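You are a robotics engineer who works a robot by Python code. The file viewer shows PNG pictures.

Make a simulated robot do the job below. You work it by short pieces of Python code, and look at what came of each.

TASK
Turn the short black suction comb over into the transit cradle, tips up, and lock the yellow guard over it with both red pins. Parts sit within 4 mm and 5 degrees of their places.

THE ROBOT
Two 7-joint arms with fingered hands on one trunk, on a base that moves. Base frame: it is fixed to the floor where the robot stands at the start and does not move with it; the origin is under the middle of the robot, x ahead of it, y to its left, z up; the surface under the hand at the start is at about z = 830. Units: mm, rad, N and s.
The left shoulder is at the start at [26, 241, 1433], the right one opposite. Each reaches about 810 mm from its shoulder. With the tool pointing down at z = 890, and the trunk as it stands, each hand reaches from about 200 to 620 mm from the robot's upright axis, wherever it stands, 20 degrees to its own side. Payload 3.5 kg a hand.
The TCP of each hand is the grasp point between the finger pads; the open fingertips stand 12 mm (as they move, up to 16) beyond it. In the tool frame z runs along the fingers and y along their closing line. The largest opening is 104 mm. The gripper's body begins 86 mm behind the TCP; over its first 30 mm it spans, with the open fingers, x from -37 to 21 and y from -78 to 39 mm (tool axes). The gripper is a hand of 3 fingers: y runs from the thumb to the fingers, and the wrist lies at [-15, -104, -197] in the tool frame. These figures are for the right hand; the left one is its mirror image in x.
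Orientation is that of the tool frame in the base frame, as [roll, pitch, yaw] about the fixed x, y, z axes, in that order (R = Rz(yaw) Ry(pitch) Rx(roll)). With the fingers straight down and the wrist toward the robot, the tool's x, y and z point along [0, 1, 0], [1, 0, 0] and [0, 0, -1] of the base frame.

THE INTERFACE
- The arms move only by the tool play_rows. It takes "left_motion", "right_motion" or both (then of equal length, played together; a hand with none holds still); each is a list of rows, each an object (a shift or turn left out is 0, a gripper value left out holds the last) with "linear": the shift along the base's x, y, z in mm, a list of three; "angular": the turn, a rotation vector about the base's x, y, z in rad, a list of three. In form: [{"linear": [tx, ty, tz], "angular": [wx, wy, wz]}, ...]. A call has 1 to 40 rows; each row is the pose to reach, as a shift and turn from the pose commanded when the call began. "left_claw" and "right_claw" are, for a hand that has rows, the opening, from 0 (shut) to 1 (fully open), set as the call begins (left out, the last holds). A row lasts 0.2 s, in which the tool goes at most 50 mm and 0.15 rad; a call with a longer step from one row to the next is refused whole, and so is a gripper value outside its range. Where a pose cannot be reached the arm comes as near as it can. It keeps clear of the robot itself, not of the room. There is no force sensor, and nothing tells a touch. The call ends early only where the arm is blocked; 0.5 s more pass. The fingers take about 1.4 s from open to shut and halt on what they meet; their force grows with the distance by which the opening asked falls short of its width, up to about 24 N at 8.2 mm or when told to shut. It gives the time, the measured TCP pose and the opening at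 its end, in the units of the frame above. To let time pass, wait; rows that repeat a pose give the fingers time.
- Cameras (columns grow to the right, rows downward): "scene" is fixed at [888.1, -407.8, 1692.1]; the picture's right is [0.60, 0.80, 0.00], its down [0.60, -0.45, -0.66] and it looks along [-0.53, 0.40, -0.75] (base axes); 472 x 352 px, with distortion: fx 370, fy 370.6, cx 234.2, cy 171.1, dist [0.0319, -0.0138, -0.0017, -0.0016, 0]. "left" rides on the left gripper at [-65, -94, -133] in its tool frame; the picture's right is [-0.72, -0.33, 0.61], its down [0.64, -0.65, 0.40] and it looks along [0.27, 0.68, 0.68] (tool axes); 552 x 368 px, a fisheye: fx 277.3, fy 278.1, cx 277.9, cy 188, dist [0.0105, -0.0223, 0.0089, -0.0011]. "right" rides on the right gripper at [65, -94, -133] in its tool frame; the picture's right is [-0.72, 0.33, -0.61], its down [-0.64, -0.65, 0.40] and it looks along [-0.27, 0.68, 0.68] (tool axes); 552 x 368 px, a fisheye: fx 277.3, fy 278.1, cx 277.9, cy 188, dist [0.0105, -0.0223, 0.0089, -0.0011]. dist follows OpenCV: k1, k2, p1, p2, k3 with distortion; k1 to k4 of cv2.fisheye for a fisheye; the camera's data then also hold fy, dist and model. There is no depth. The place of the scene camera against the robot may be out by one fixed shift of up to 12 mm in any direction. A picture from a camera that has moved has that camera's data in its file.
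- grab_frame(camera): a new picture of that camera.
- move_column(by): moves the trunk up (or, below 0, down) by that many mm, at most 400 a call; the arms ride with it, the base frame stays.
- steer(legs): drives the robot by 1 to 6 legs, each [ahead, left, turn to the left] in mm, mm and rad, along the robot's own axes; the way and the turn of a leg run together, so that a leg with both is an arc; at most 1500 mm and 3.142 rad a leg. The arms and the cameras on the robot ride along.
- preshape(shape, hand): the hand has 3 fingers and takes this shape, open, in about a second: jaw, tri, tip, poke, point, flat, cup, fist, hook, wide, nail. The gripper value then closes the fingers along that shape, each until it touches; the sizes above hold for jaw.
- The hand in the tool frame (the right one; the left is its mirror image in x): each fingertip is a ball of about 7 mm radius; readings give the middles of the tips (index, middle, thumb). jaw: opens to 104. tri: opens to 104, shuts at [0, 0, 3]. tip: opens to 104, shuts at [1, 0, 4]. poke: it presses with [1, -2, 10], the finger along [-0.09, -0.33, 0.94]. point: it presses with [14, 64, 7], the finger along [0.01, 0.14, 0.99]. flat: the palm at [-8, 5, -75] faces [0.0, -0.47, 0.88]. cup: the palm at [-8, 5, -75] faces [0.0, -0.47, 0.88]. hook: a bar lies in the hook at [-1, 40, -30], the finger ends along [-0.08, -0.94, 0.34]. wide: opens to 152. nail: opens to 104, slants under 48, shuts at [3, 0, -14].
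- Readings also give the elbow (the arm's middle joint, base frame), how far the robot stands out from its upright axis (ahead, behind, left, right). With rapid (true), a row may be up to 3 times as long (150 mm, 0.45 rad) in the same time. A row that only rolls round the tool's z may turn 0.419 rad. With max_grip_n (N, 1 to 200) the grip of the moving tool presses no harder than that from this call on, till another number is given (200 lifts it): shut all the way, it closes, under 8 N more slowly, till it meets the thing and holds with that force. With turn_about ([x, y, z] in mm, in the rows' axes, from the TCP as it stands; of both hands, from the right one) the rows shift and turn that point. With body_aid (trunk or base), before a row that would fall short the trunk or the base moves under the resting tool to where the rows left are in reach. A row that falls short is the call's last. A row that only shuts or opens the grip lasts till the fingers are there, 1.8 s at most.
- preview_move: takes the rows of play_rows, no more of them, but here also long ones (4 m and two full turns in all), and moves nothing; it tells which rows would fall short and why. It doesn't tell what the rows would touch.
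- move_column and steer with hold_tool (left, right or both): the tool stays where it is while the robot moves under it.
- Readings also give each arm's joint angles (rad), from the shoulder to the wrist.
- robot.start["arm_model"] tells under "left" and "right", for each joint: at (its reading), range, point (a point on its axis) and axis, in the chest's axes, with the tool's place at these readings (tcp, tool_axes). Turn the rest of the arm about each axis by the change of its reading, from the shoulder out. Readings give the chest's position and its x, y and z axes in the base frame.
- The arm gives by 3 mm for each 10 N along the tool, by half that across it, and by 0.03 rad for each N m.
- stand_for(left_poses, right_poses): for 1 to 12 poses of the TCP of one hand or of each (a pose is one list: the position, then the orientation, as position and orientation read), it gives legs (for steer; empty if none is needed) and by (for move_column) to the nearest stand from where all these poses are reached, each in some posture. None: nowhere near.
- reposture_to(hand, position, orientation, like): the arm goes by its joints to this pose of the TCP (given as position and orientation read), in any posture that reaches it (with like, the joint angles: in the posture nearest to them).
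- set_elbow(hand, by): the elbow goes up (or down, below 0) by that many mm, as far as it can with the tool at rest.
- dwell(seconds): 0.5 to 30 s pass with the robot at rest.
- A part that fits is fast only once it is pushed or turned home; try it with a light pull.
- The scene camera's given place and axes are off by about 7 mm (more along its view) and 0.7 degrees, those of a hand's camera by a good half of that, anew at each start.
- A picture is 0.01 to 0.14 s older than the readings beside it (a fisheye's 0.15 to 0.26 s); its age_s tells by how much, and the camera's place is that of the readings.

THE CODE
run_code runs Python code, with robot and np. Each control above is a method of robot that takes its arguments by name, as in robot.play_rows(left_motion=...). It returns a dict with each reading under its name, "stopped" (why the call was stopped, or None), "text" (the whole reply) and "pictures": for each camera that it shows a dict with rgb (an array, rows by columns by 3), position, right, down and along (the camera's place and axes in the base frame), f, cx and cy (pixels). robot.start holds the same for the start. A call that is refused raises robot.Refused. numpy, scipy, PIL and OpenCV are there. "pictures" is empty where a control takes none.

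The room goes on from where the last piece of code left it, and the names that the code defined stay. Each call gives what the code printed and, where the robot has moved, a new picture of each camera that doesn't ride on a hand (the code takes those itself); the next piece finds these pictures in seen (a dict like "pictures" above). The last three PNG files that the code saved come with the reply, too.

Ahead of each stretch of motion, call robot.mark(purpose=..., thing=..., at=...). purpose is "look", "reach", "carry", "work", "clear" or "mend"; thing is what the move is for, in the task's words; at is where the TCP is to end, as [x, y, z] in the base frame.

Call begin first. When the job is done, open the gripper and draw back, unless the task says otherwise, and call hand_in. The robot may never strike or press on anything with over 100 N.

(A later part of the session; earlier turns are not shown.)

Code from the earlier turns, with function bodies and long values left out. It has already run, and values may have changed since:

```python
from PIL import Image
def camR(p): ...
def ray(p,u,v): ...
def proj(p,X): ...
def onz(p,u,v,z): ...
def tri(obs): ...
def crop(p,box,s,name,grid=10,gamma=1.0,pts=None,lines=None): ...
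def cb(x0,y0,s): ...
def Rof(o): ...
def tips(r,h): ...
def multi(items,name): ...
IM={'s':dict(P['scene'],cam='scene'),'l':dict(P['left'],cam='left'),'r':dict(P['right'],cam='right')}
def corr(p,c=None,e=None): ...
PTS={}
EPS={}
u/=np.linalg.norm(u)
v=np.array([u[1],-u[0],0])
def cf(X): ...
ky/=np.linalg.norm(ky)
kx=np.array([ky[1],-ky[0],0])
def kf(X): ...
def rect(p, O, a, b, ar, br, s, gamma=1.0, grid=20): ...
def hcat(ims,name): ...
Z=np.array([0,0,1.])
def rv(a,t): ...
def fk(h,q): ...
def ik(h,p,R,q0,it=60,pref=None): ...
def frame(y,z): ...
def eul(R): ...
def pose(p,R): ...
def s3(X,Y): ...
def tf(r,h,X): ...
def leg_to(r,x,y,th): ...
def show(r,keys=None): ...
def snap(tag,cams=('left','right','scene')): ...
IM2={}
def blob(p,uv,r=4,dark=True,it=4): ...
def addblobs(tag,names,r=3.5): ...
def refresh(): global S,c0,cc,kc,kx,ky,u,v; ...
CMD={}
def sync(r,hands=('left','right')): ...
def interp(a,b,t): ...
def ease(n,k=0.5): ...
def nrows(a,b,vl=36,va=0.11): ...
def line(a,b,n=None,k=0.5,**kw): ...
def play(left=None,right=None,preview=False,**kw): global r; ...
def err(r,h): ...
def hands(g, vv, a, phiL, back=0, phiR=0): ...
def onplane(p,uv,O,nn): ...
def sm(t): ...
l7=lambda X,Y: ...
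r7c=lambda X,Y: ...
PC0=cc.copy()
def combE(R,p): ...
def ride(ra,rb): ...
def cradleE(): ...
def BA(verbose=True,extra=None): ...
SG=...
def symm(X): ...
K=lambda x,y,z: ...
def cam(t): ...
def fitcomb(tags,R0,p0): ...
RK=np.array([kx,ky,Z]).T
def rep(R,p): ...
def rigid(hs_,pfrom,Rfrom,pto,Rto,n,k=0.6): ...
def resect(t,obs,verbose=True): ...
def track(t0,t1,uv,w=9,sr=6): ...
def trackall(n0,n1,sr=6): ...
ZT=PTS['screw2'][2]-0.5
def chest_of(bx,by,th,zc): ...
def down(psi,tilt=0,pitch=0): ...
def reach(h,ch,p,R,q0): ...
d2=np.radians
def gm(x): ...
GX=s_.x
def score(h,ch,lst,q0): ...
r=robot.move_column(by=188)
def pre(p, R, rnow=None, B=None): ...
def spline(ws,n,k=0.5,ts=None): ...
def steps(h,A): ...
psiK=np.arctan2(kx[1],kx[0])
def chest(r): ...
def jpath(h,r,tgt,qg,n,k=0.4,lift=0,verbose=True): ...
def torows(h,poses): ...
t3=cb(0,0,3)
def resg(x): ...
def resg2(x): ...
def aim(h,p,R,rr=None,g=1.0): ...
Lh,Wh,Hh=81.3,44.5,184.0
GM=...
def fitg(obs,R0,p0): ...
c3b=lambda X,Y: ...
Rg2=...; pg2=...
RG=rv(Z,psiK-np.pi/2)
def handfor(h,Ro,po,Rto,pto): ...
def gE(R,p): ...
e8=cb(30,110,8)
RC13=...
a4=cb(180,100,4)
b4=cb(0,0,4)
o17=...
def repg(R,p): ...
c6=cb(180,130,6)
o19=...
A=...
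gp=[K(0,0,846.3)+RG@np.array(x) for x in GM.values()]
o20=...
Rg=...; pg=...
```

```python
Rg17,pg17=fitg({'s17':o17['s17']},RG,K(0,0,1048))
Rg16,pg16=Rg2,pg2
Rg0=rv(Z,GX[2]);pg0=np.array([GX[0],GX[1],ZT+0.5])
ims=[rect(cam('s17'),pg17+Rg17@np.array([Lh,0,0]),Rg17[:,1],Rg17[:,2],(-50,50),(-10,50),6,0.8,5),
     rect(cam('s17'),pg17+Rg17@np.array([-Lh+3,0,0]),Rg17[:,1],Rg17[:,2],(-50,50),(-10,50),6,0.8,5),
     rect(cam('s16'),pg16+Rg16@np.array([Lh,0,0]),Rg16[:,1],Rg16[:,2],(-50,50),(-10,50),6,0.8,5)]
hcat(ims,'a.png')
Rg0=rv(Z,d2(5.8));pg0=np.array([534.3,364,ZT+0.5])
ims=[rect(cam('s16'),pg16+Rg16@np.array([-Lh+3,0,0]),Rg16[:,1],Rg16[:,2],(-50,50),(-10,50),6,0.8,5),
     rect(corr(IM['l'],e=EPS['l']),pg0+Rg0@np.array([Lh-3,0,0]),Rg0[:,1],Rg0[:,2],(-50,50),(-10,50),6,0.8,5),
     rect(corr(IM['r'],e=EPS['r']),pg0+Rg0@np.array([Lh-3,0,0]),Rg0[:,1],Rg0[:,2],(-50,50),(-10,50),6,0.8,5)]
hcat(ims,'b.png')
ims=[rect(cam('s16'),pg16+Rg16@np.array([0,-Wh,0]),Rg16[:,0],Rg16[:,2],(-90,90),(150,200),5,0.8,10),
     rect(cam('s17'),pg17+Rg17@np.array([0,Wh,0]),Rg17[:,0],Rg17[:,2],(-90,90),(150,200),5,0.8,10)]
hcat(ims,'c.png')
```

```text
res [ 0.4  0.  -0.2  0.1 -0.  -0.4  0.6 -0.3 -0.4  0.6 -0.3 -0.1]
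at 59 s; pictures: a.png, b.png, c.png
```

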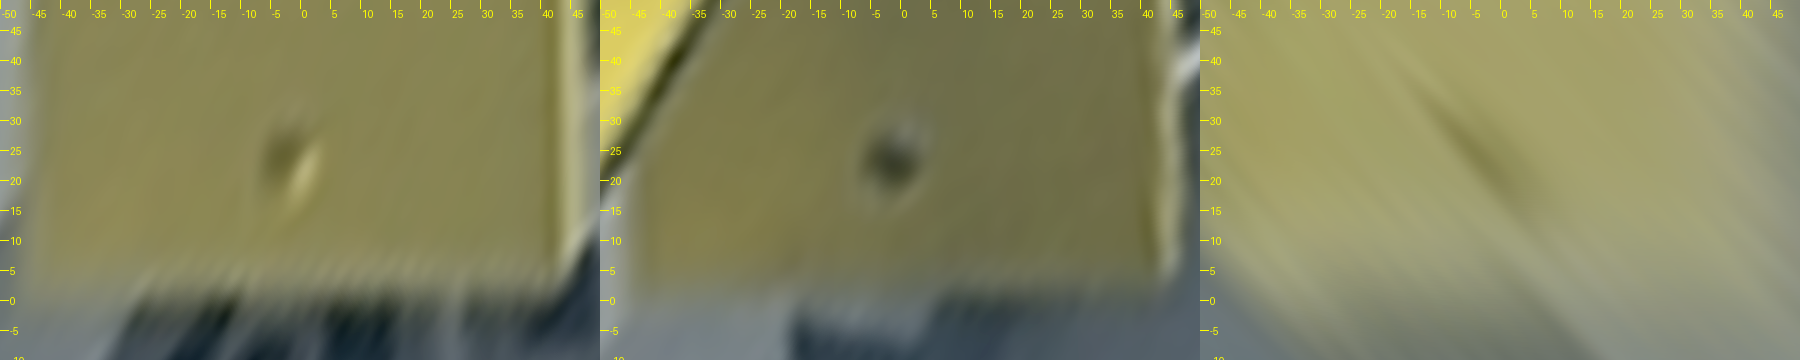

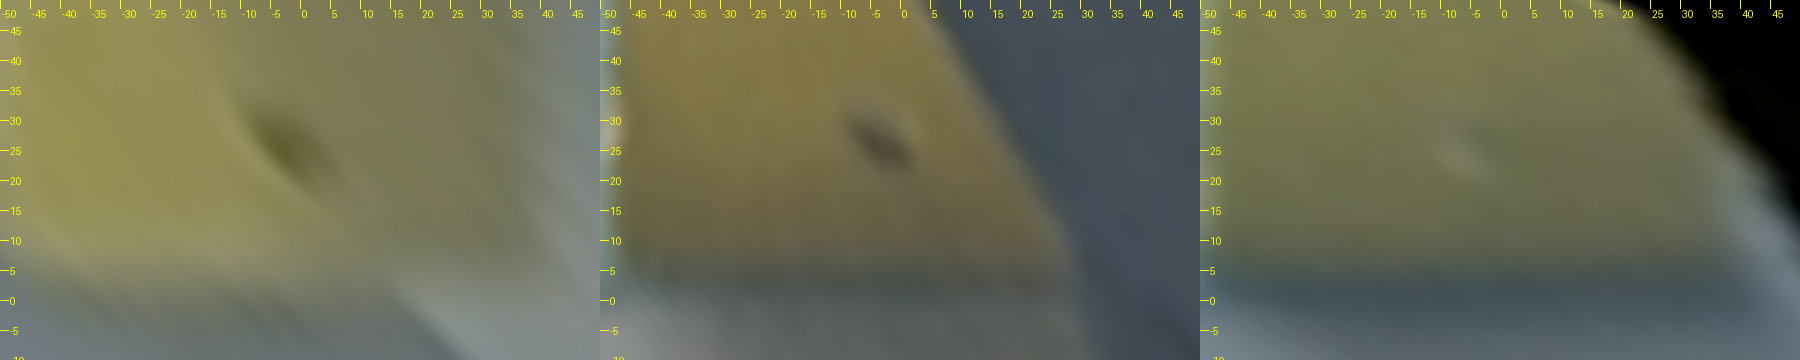

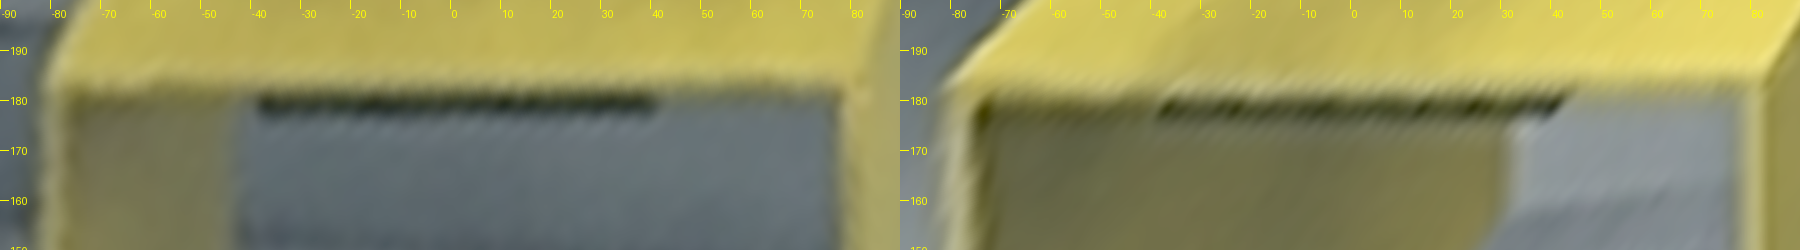

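```python
resect('r13',RC13)
hcat([rect(cam('r13'),K(0,-62,0),kx,Z,(-80,80),(880,1045),5.5,0.6,10),rect(cam('s13'),K(0,-62,0),kx,Z,(-80,80),(880,1045),5.5,0.6,10)],'a.png')
resect('r11',{'Ro_n':cb(0,0,3)(712,347),'Ro_f':cb(0,0,3)(368,752),'holeRo':cb(0,0,3)(476,417),'Rob_f':cb(0,0,3)(149,546),'wf_oL':cb(0,0,3)(238,903),'pl_nR':cb(0,0,3)(637,170)})
hcat([rect(cam('r11'),K(0,-62,0),kx,Z,(-80,80),(845,1045),4.5,0.6,10),rect(cam('r4'),PC0*[1,1,0]-62*u,v,Z,(-80,80),(810,1010),4.5,0.6,10),],'b.png')
hcat([rect(cam('r20'),K(-44.5+1,0,0),ky,Z,(-95,95),(990,1050),7,0.7,10)],'c.png')
```

```text
r13 eps [ 0.35 -1.52 -0.78  0.36  0.23  1.24] res [-0.  -0.1  0.3 -0.7  0.1  0.1 -0.6  0.2 -0.8 -0.1  0.2 -0.1  0.   0.5  0.3  0.1]
r11 eps [ 0.8  -1.79  0.4  -5.36  1.85 -2.2 ] res [-0.1  0.1 -0.1 -0.5  0.5  1.6 -0.4 -0.4  0.3  0.5 -0.1 -0.2]
at 59 s; pictures: a.png, b.png, c.png
```

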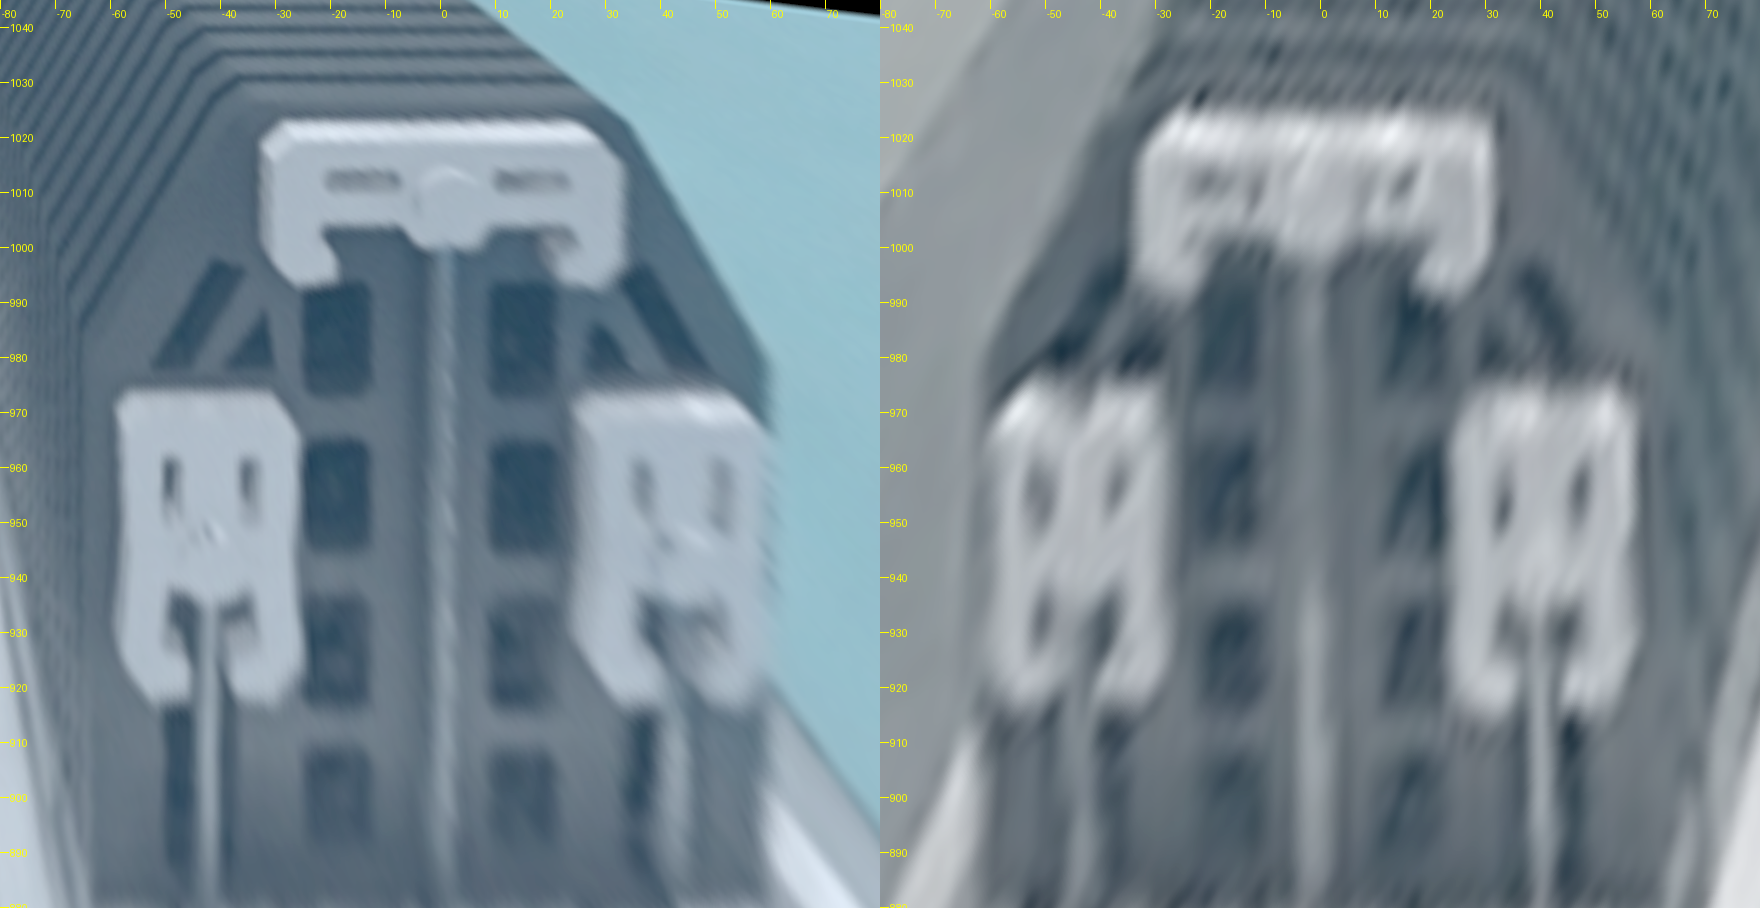

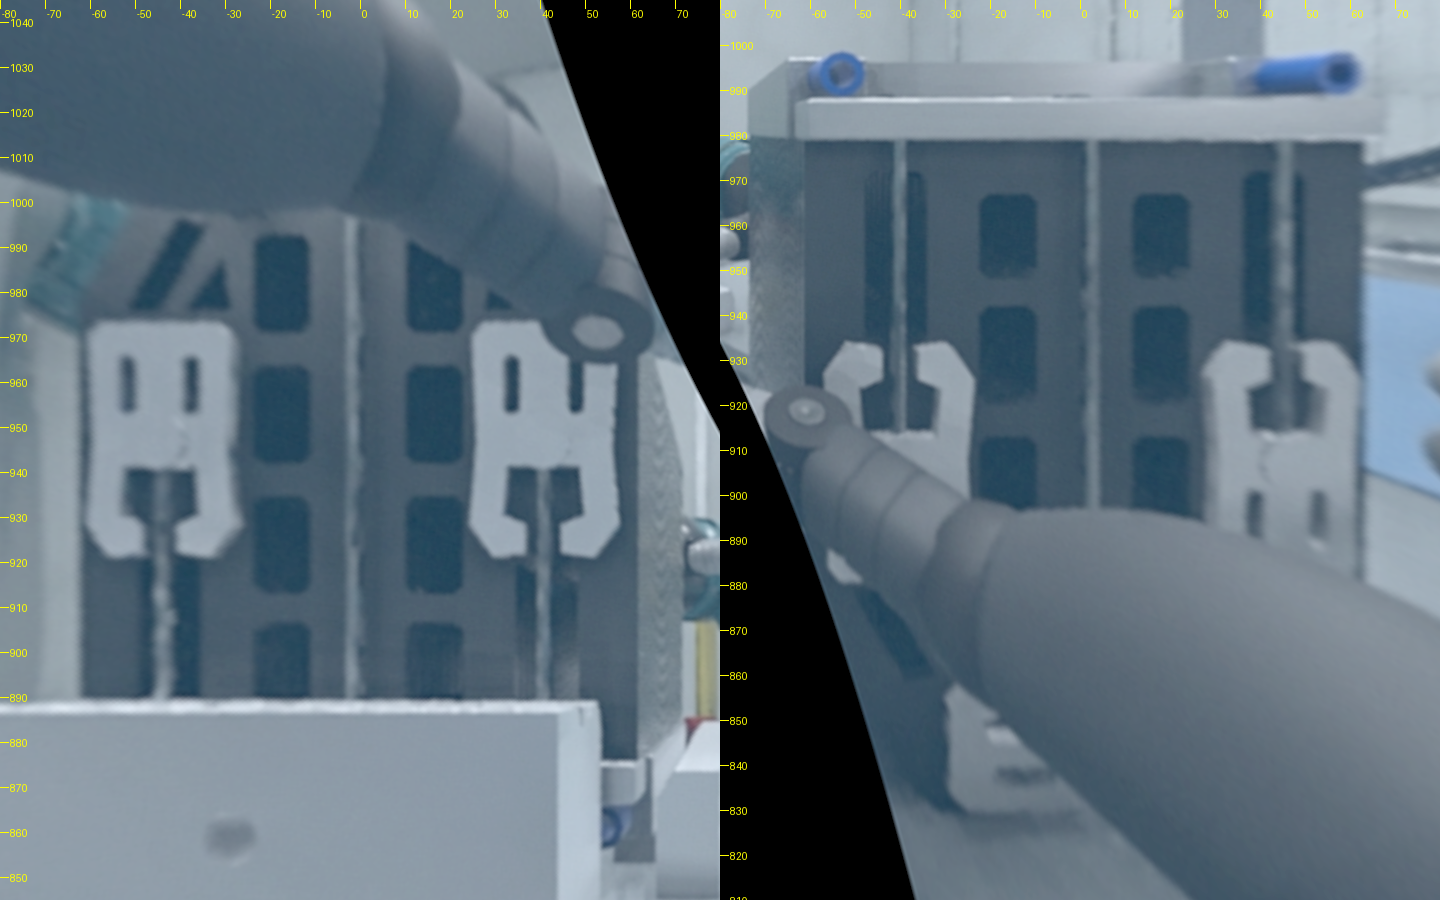

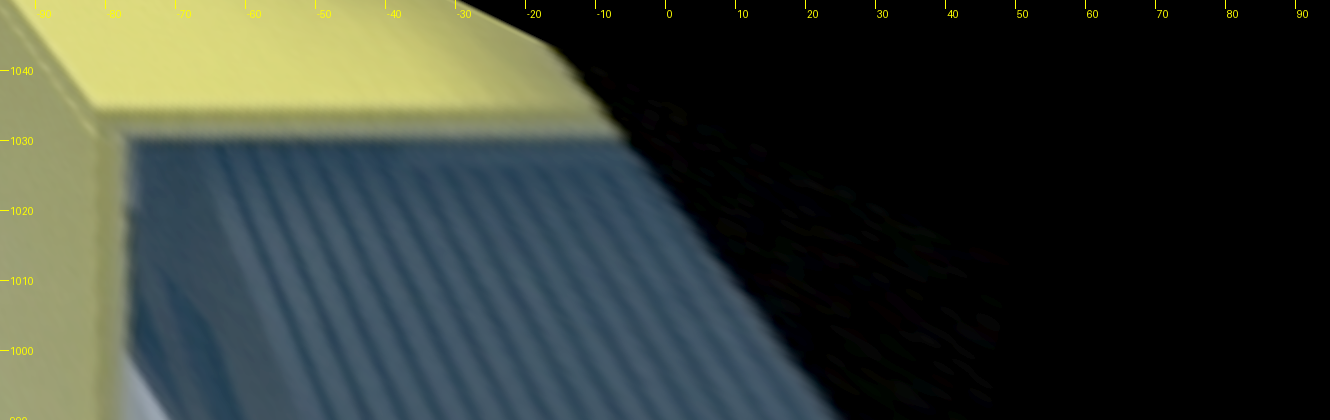

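```python
l1c=corr(IM['l1'],e=EPS['l1']); print(kf(l1c['position']),kf(cam('l8')['position']),kf(cam('r13')['position']),kf(cam('l20')['position']),kf(cam('l17')['position']))
a=rect(l1c,K(0,0,846.3),kx,ky,(-70,90),(-105,-60),9,1.8,10); b=rect(cam('l17'),K(0,0,846.3),kx,ky,(-70,90),(-105,-60),9,1.3,10)
o=Image.new('RGB',(a.width,a.height*2)); o.paste(a,(0,0)); o.paste(b,(0,a.height)); o.save('a.png')
a=rect(cam('l8'),K(0,77.7,0),kx,Z,(-60,60),(865,895),12,1.5,5); b=rect(cam('r13'),K(0,-77.7,0),kx,Z,(-60,60),(850,895),12,1.5,5)
o=Image.new('RGB',(a.width,a.height+b.height)); o.paste(a,(0,0)); o.paste(b,(0,a.height)); o.save('b.png')
multi([(cam('l20'),(430,225,495,295),12,dict(grid=10)),(cam('r20'),(50,165,100,220),12,dict(grid=10)),(cam('r20'),(115,120,160,165),12,dict(grid=10))],'c.png')
```

```text
[-174.24  -59.1  1292.94] [ 90.93 164.08 939.69] [-114.78 -160.76 1136.87] [ -86.98  -62.41 1197.94] [ -92.48  -61.9  1390.96]
at 59 s; pictures: a.png, b.png, c.png
```

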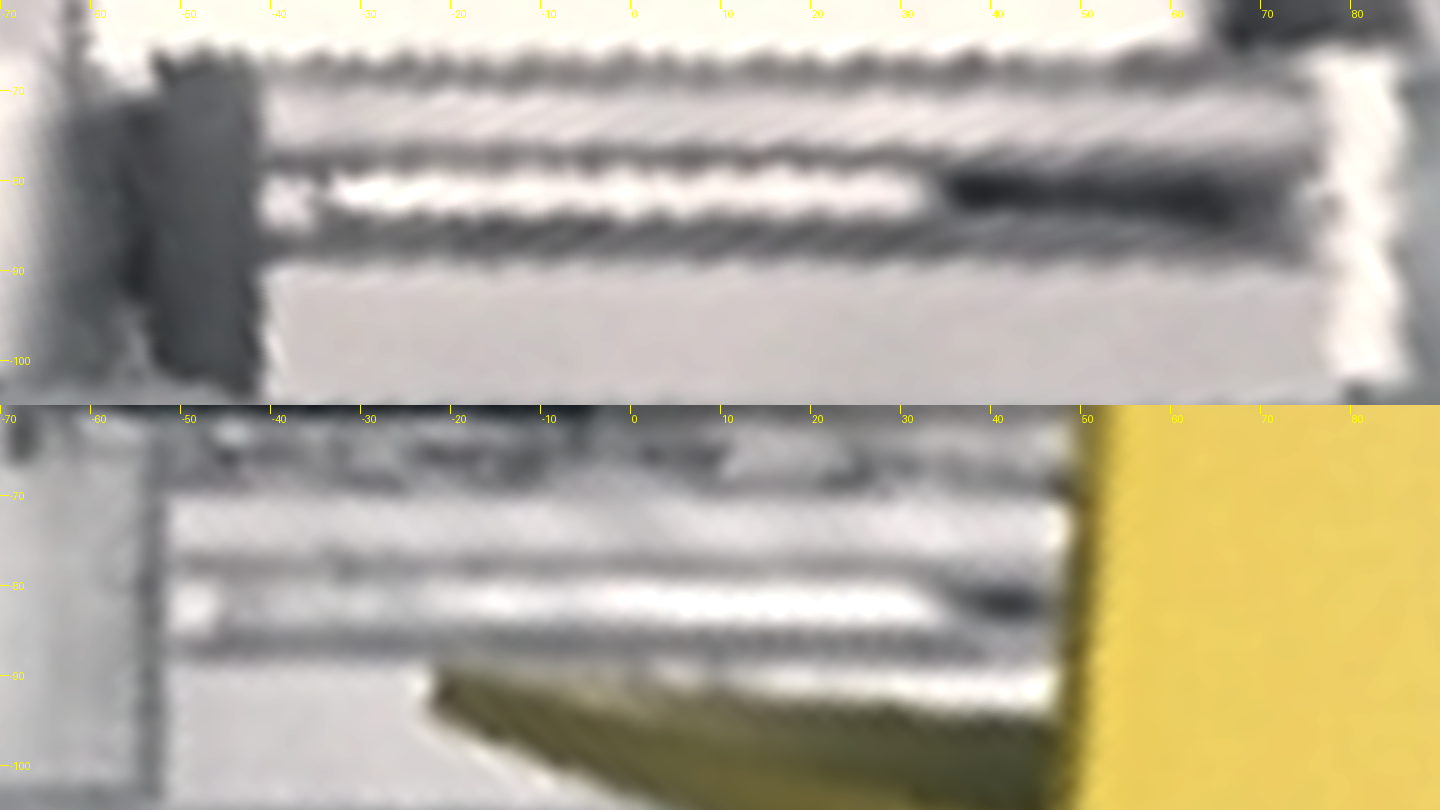

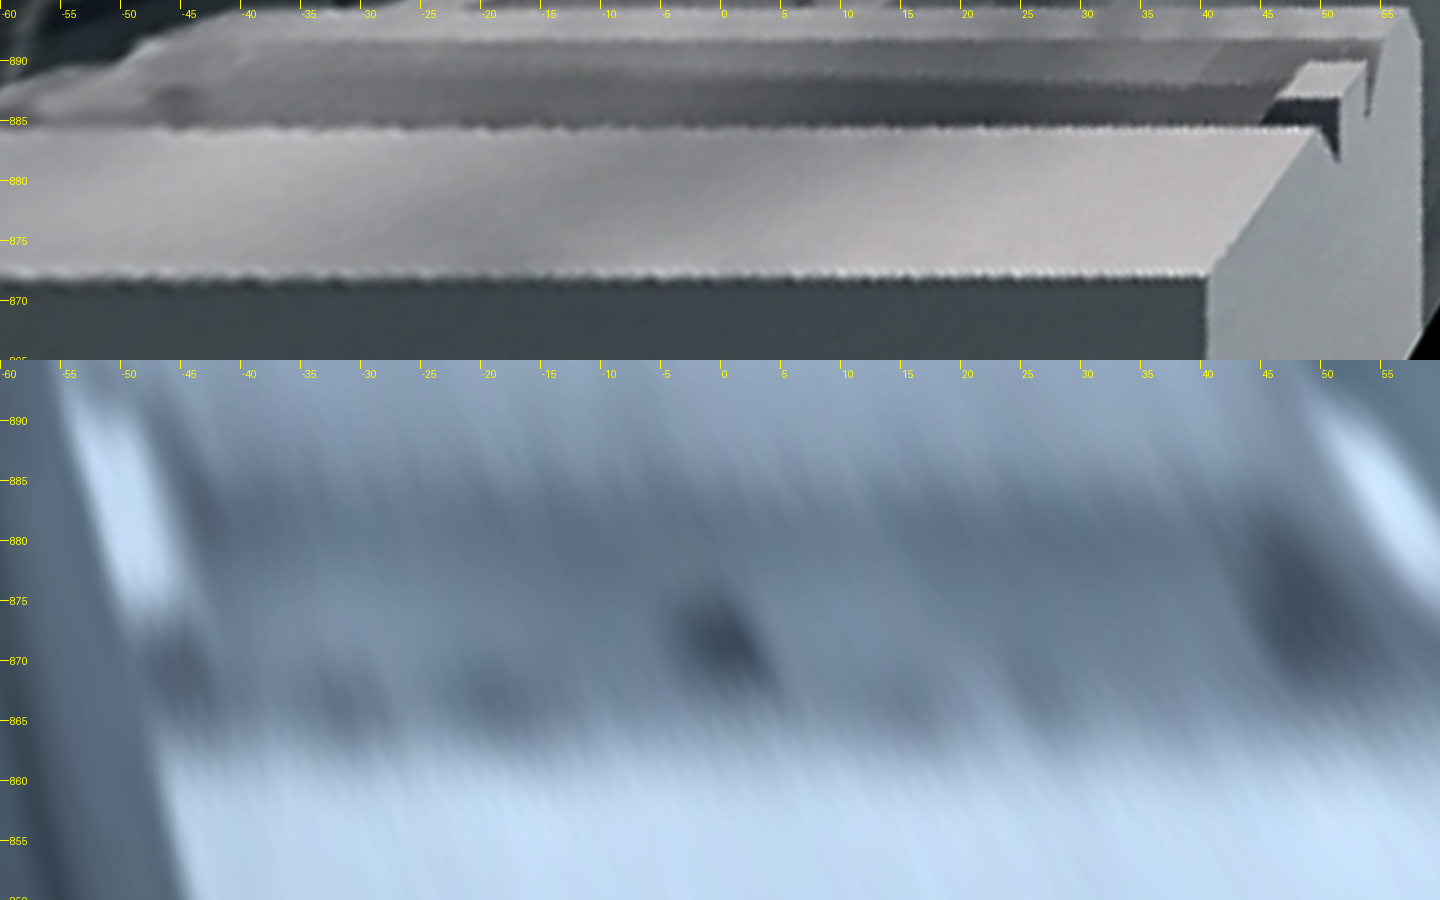

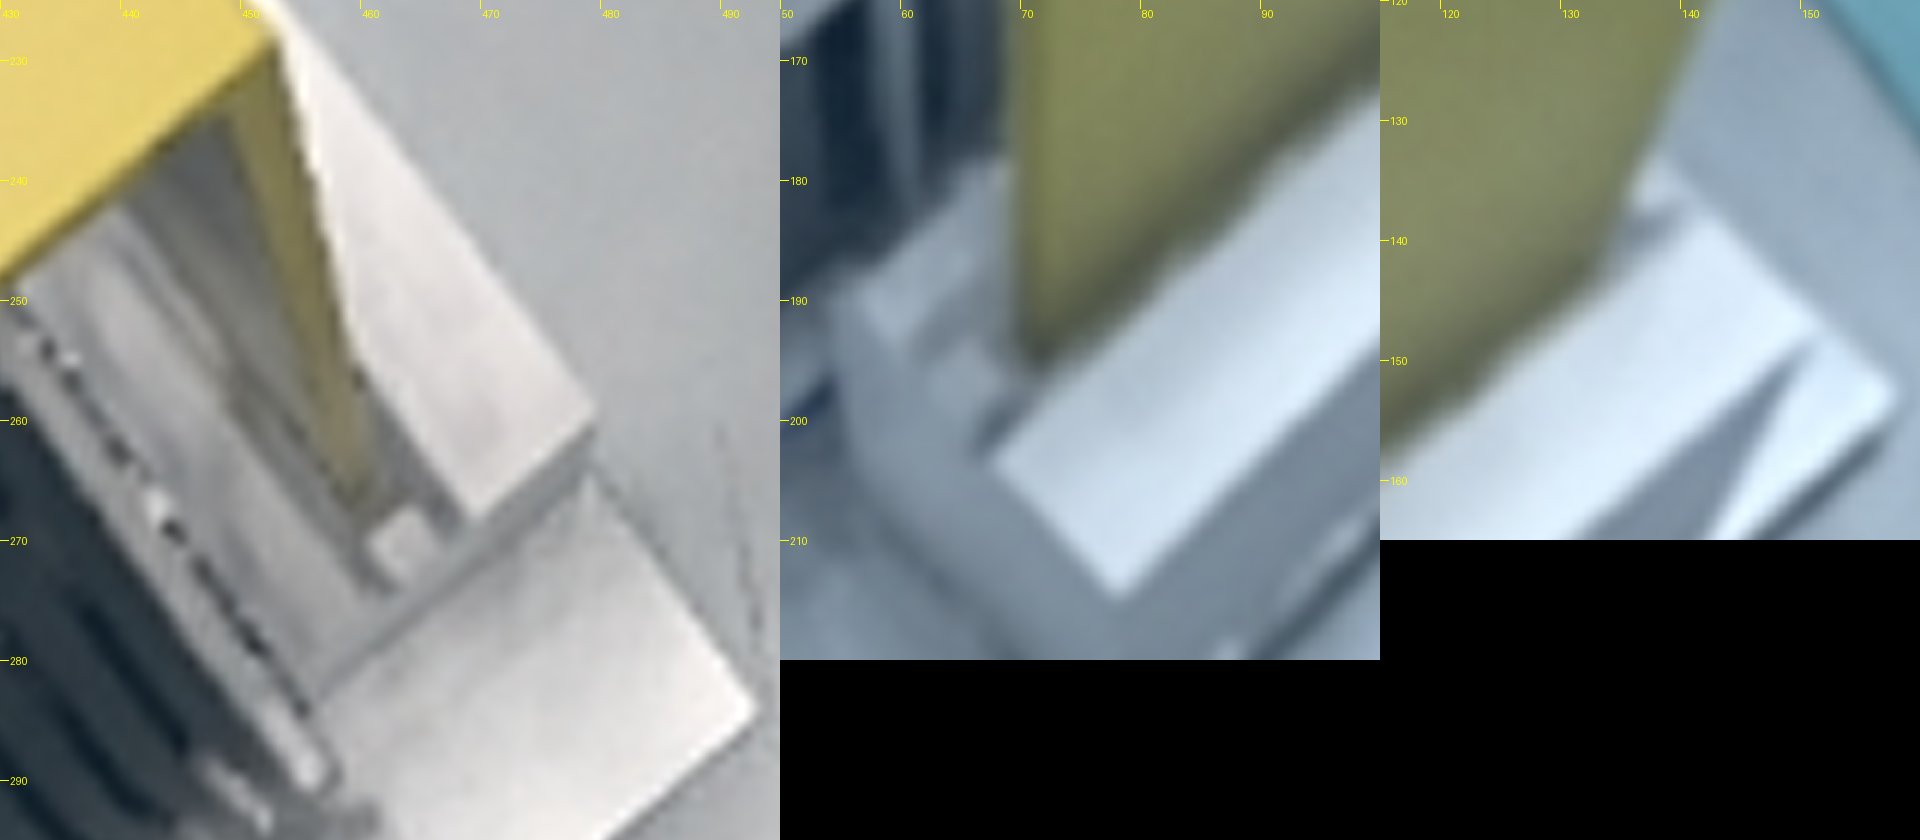

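```python
Rl=down(psiK+d2(22),0,d2(-42)); print(Rl[:,2]@RK)
pl_=K(-190,-150,1022)-Rl@np.array([62,-87,-125]); print(kf(pl_))
B=line(CMD['right'],(pl_,Rl),8,k=0.6); print(steps('right',B))
o=play(None,B,preview=True)
if o['text'].startswith('every row'):
    robot.mark(purpose='look',thing='gap between the yellow guard and the comb tips',at=[float(x) for x in pl_])
    play(None,B); print(r['stopped'],r['right_position'],r['right_elbow'],r['left_position'],err(r,'left'))
    r21=r; snap('21')
    crop(cam('r21'),(0,0,552,368),3,'a.png',grid=20,gamma=0.7)
    hcat([rect(cam('r21'),K(-44,0,0),ky,Z,(-95,95),(1000,1050),9,0.6,5)],'b.png')
    print(kf(cam('r21')['position']))
```

```text
[ 0.62  0.25 -0.74]
[ -29.28 -151.93  987.32]
(np.float64(11.067799311952896), np.float64(0.13137685150881628))
every row is in reach
right fingertips at the last pose, as now bent (base frame): [[545.0, -222.0, 1013.0], [555.0, -236.0, 1013.0], [498.0, -263.0, 958.0]]
None [520.6, -245.5, 987.6] [315.0, -627.9, 1190.2] [512.2, -90.6, 1071.3] (array([-0.53, -1.52,  7.38]), array([ 0.07, -7.96,  0.55]))
[-190.03 -151.93 1023.04]
at 61 s; pictures: scene, a.png, b.png
```

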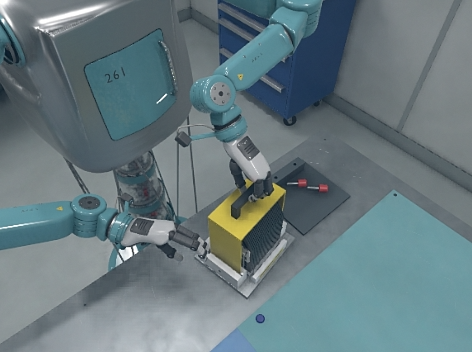

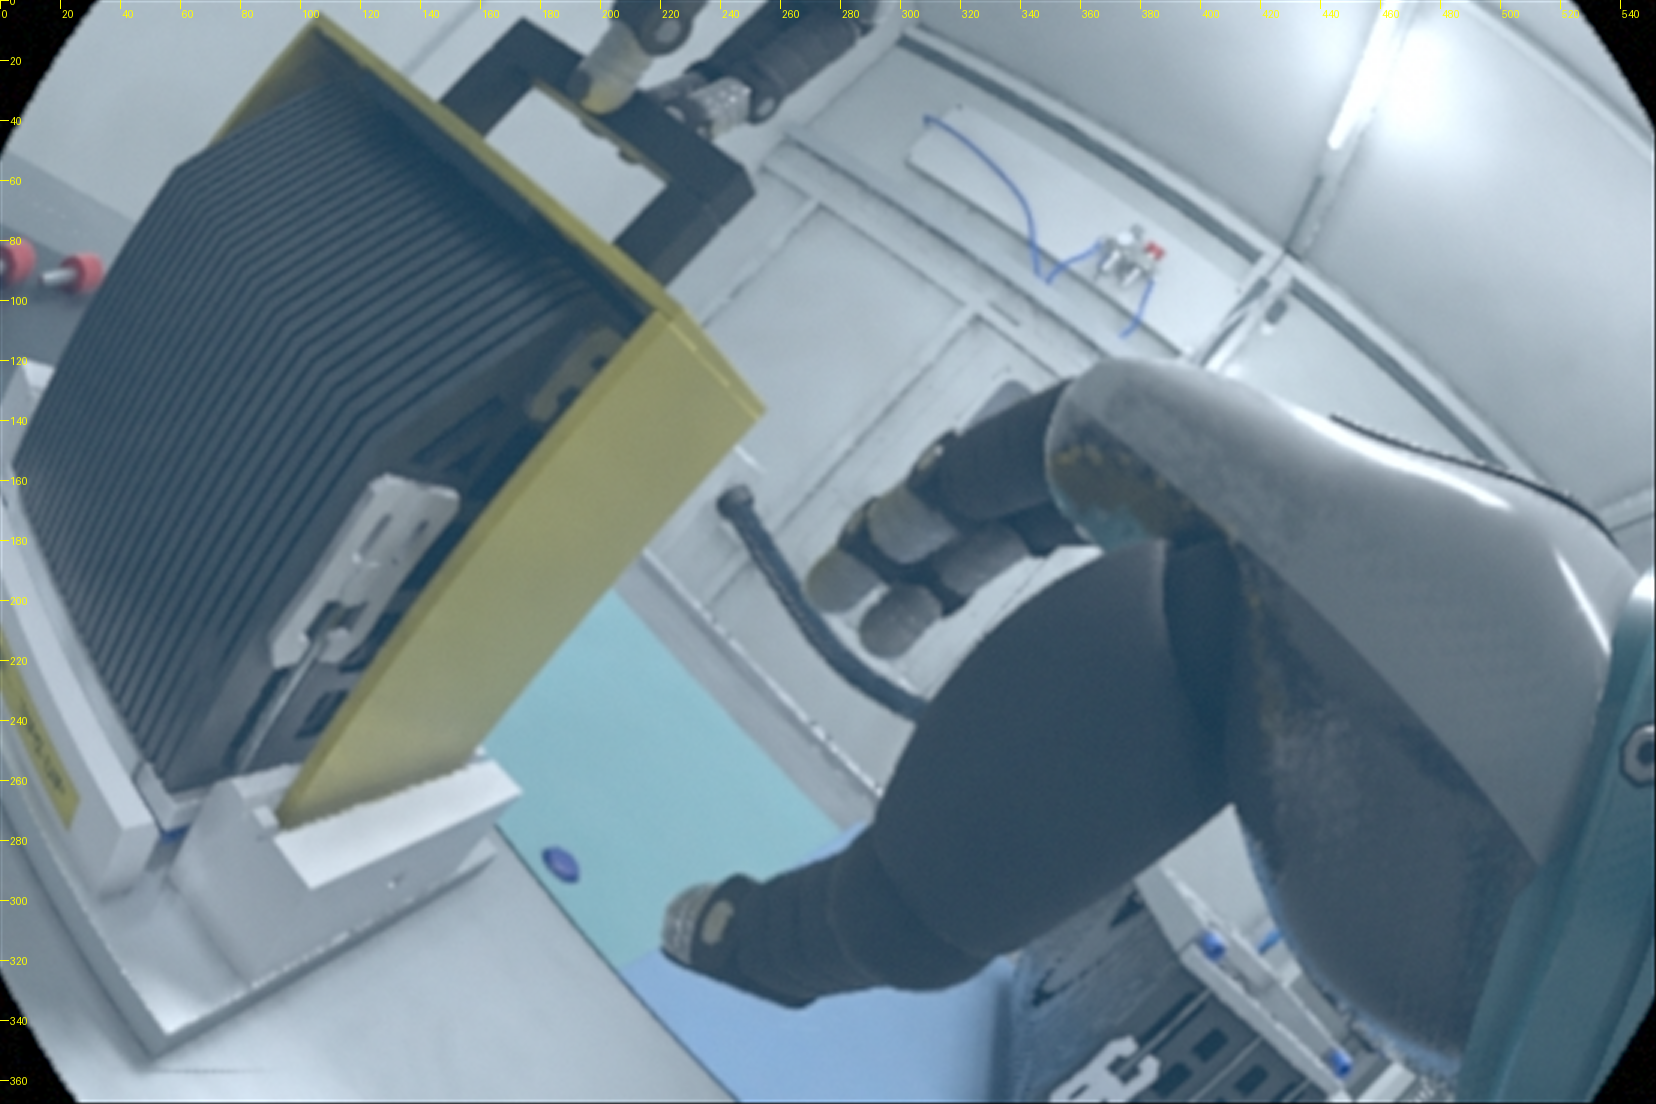

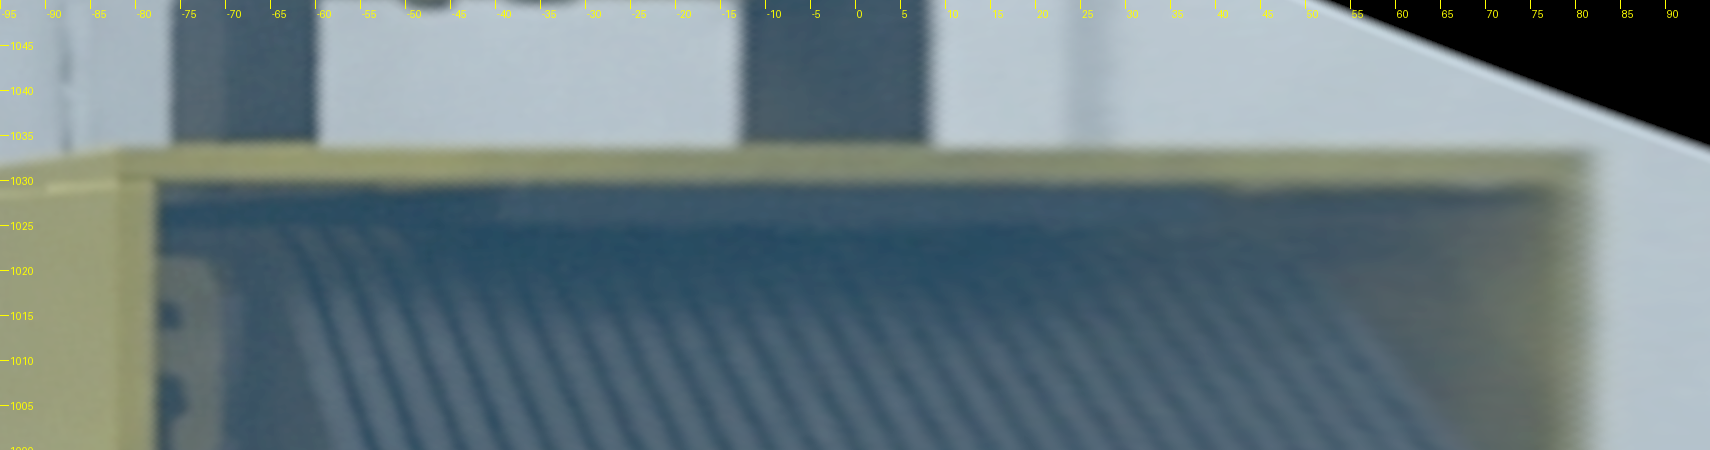

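```python
crop(cam('r21'),(30,230,200,368),8,'c.png',gamma=1.3,pts=[PTS[k] for g in SG for k in g])
resect('r21',{'Ro_n':t3(311,889),'Ro_f':t3(523,792),'pl_nR':t3(168,1034),'wn_oR':t3(126,827),'holeRo':t3(395,880),'dot':t3(561,864),'Rs_n':t3(264,817)})
def stretch(im,lo,hi):
    a=np.asarray(im).astype(float).mean(2); return Image.fromarray(np.clip((a-lo)/(hi-lo)*255,0,255).astype(np.uint8)).convert('RGB')
acc=[robot.grab_frame(camera='right')['pictures']['right']['rgb'].astype(np.float32) for _ in range(8)]
pav=dict(cam('r21')); pav['rgb']=np.mean(acc,0)
a=rect(pav,K(-44,0,0),ky,Z,(-95,95),(1005,1040),9,1.0,5); arr=np.asarray(a).mean(2); print(np.percentile(arr,[1,10,30,50,70]))
b=stretch(a,np.percentile(arr,0.5)-1,np.percentile(arr,0.5)+28)
o=Image.new('RGB',(a.width,a.height*2)); o.paste(a,(0,0)); o.paste(b,(0,a.height)); o.save('a.png')
```

```text
r21 eps [ 1.03 -1.41 -1.5  -0.62  0.1  -0.61] res [-0.  -0.2 -0.5  0.2 -0.3  0.2 -0.8  0.4  1.4 -0.8  0.1  0.4  0.7 -0.3]
[30.67 33.67 39.67 47.67 79.33]
at 61 s; pictures: c.png, a.png
```

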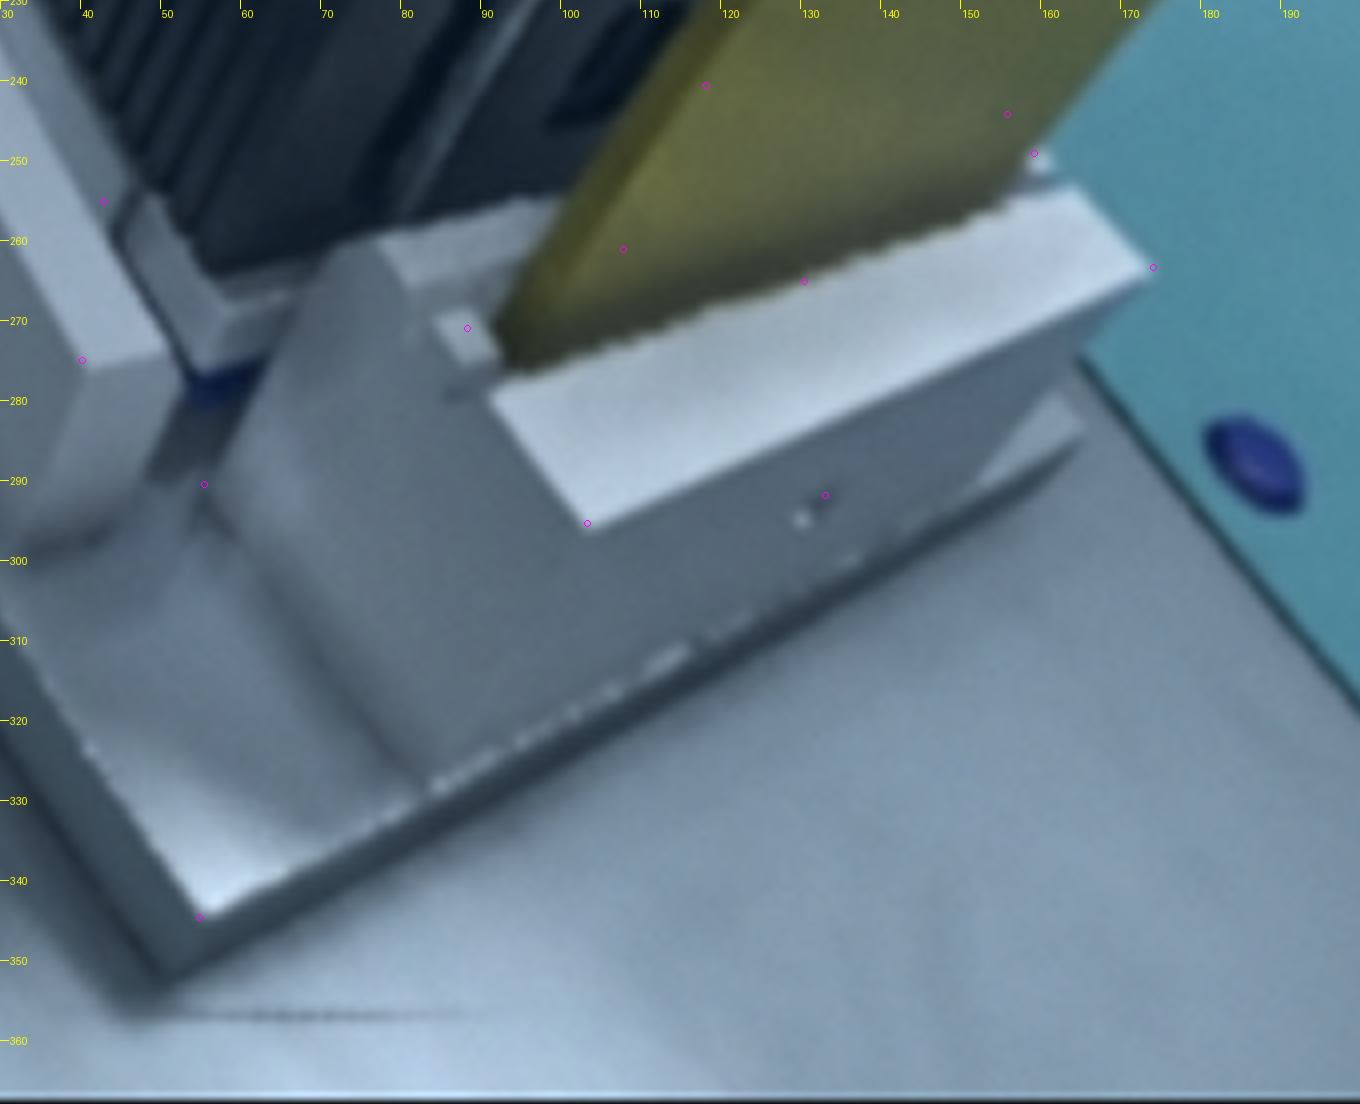

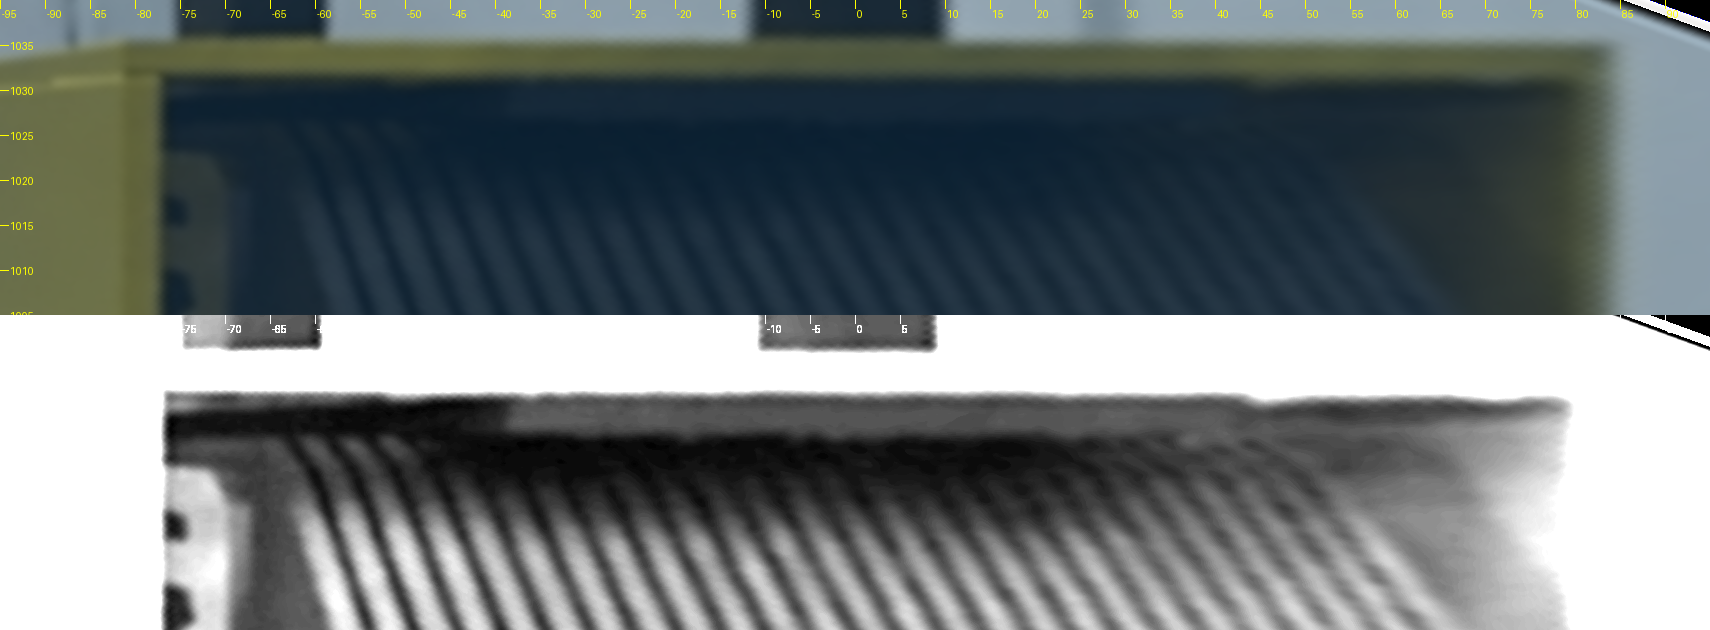

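```python
a=rect(cam('r21'),K(-79.6,0,0),-ky,Z,(-70,70),(840,880),9,0.8,10)
b=rect(corr(IM['r'],e=EPS['r']),K(-79.6,0,0),-ky,Z,(-70,70),(840,880),9,0.8,10)
c=rect(cam('s10'),K(79.6,0,0),ky,Z,(-70,70),(840,880),9,0.8,10)
o=Image.new('RGB',(a.width,a.height*3)); o.paste(a,(0,0)); o.paste(b,(0,a.height)); o.paste(c,(0,2*a.height)); o.save('a.png')
q=cb(100,0,3)
resect('l10',{'Lo_n':q(451,294),'Lo_f':q(717,769),'holeLo':q(649,351),'Lob_f':q(1057,481),'pl_fL':q(1288,714),'wf_oL':q(1037,914)})
resect('l11',{'Lo_n':q(601,322),'Lo_f':q(932,742),'holeLo':q(829,398),'Lob_f':q(1178,518),'wf_oR':q(1140,888)})
hcat([rect(cam('l10'),K(0,37.7,0),kx,Z,(35,90),(835,890),11,0.8,5),rect(cam('l10'),K(0,65.5,0),kx,Z,(35,90),(835,890),11,0.8,5),rect(cam('l9'),K(0,37.7,0),kx,Z,(35,90),(835,890),11,0.8,5)],'b.png')
hcat([rect(cam('l3'),PC0*[1,1,0]+63.7*u,v,Z,(-75,75),(965,1010),11,0.8,5)],'c.png')
print([ (k,kf(PTS[k])) for k in ['ldf_L','ldf_R','ldn_L','ldn_R','Rib_n','Rib_f','pl_nR','pl_nL','pl_fL']]); print([(k,cf(PTS[k])) for k in ['c1','cb1','cd1','ce1','ce2','cf1','cf2']])
```

```text
l10 eps [ 1.47  1.61  1.67 -1.77 -0.04 -1.68] res [-0.1  1.  -0.   0.3  0.2 -0.1  0.5 -1.  -0.2  0.3 -0.5 -0.5]
l11 eps [ 0.67  0.81  0.3  -3.09  1.98 -1.4 ] res [ 1.3  3.  -0.3  0.8 -0.3 -0.6  0.3 -0.7 -0.3 -0.2]
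[('ldf_L', array([ 52.27,  37.78, 856.33])), ('ldf_R', array([ 52.3 , -37.76, 856.39])), ('ldn_L', array([-52.43,  37.7 , 856.16])), ('ldn_R', array([-52.52, -37.7 , 856.27])), ('Rib_n', array([-53.84, -65.38, 847.1 ])), ('Rib_f', array([ 53.9 , -65.37, 847.11])), ('pl_nR', array([ -84.47, -102.18,  846.03])), ('pl_nL', array([-84.53, 102.2 , 846.06])), ('pl_fL', array([ 84.54, 102.2 , 846.1 ]))]
[('c1', array([ -17.59,   17.68, 1000.23])), ('cb1', array([ -54.28,   31.77, 1000.89])), ('cd1', array([  54.51,  -31.9 , 1000.82])), ('ce1', array([ 42.27, -56.47, 990.02])), ('ce2', array([  0.11, -56.75, 989.96])), ('cf1', array([ 42.26,  56.73, 990.1 ])), ('cf2', array([  0.3 ,  56.93, 990.03]))]
at 61 s; pictures: a.png, b.png, c.png
```

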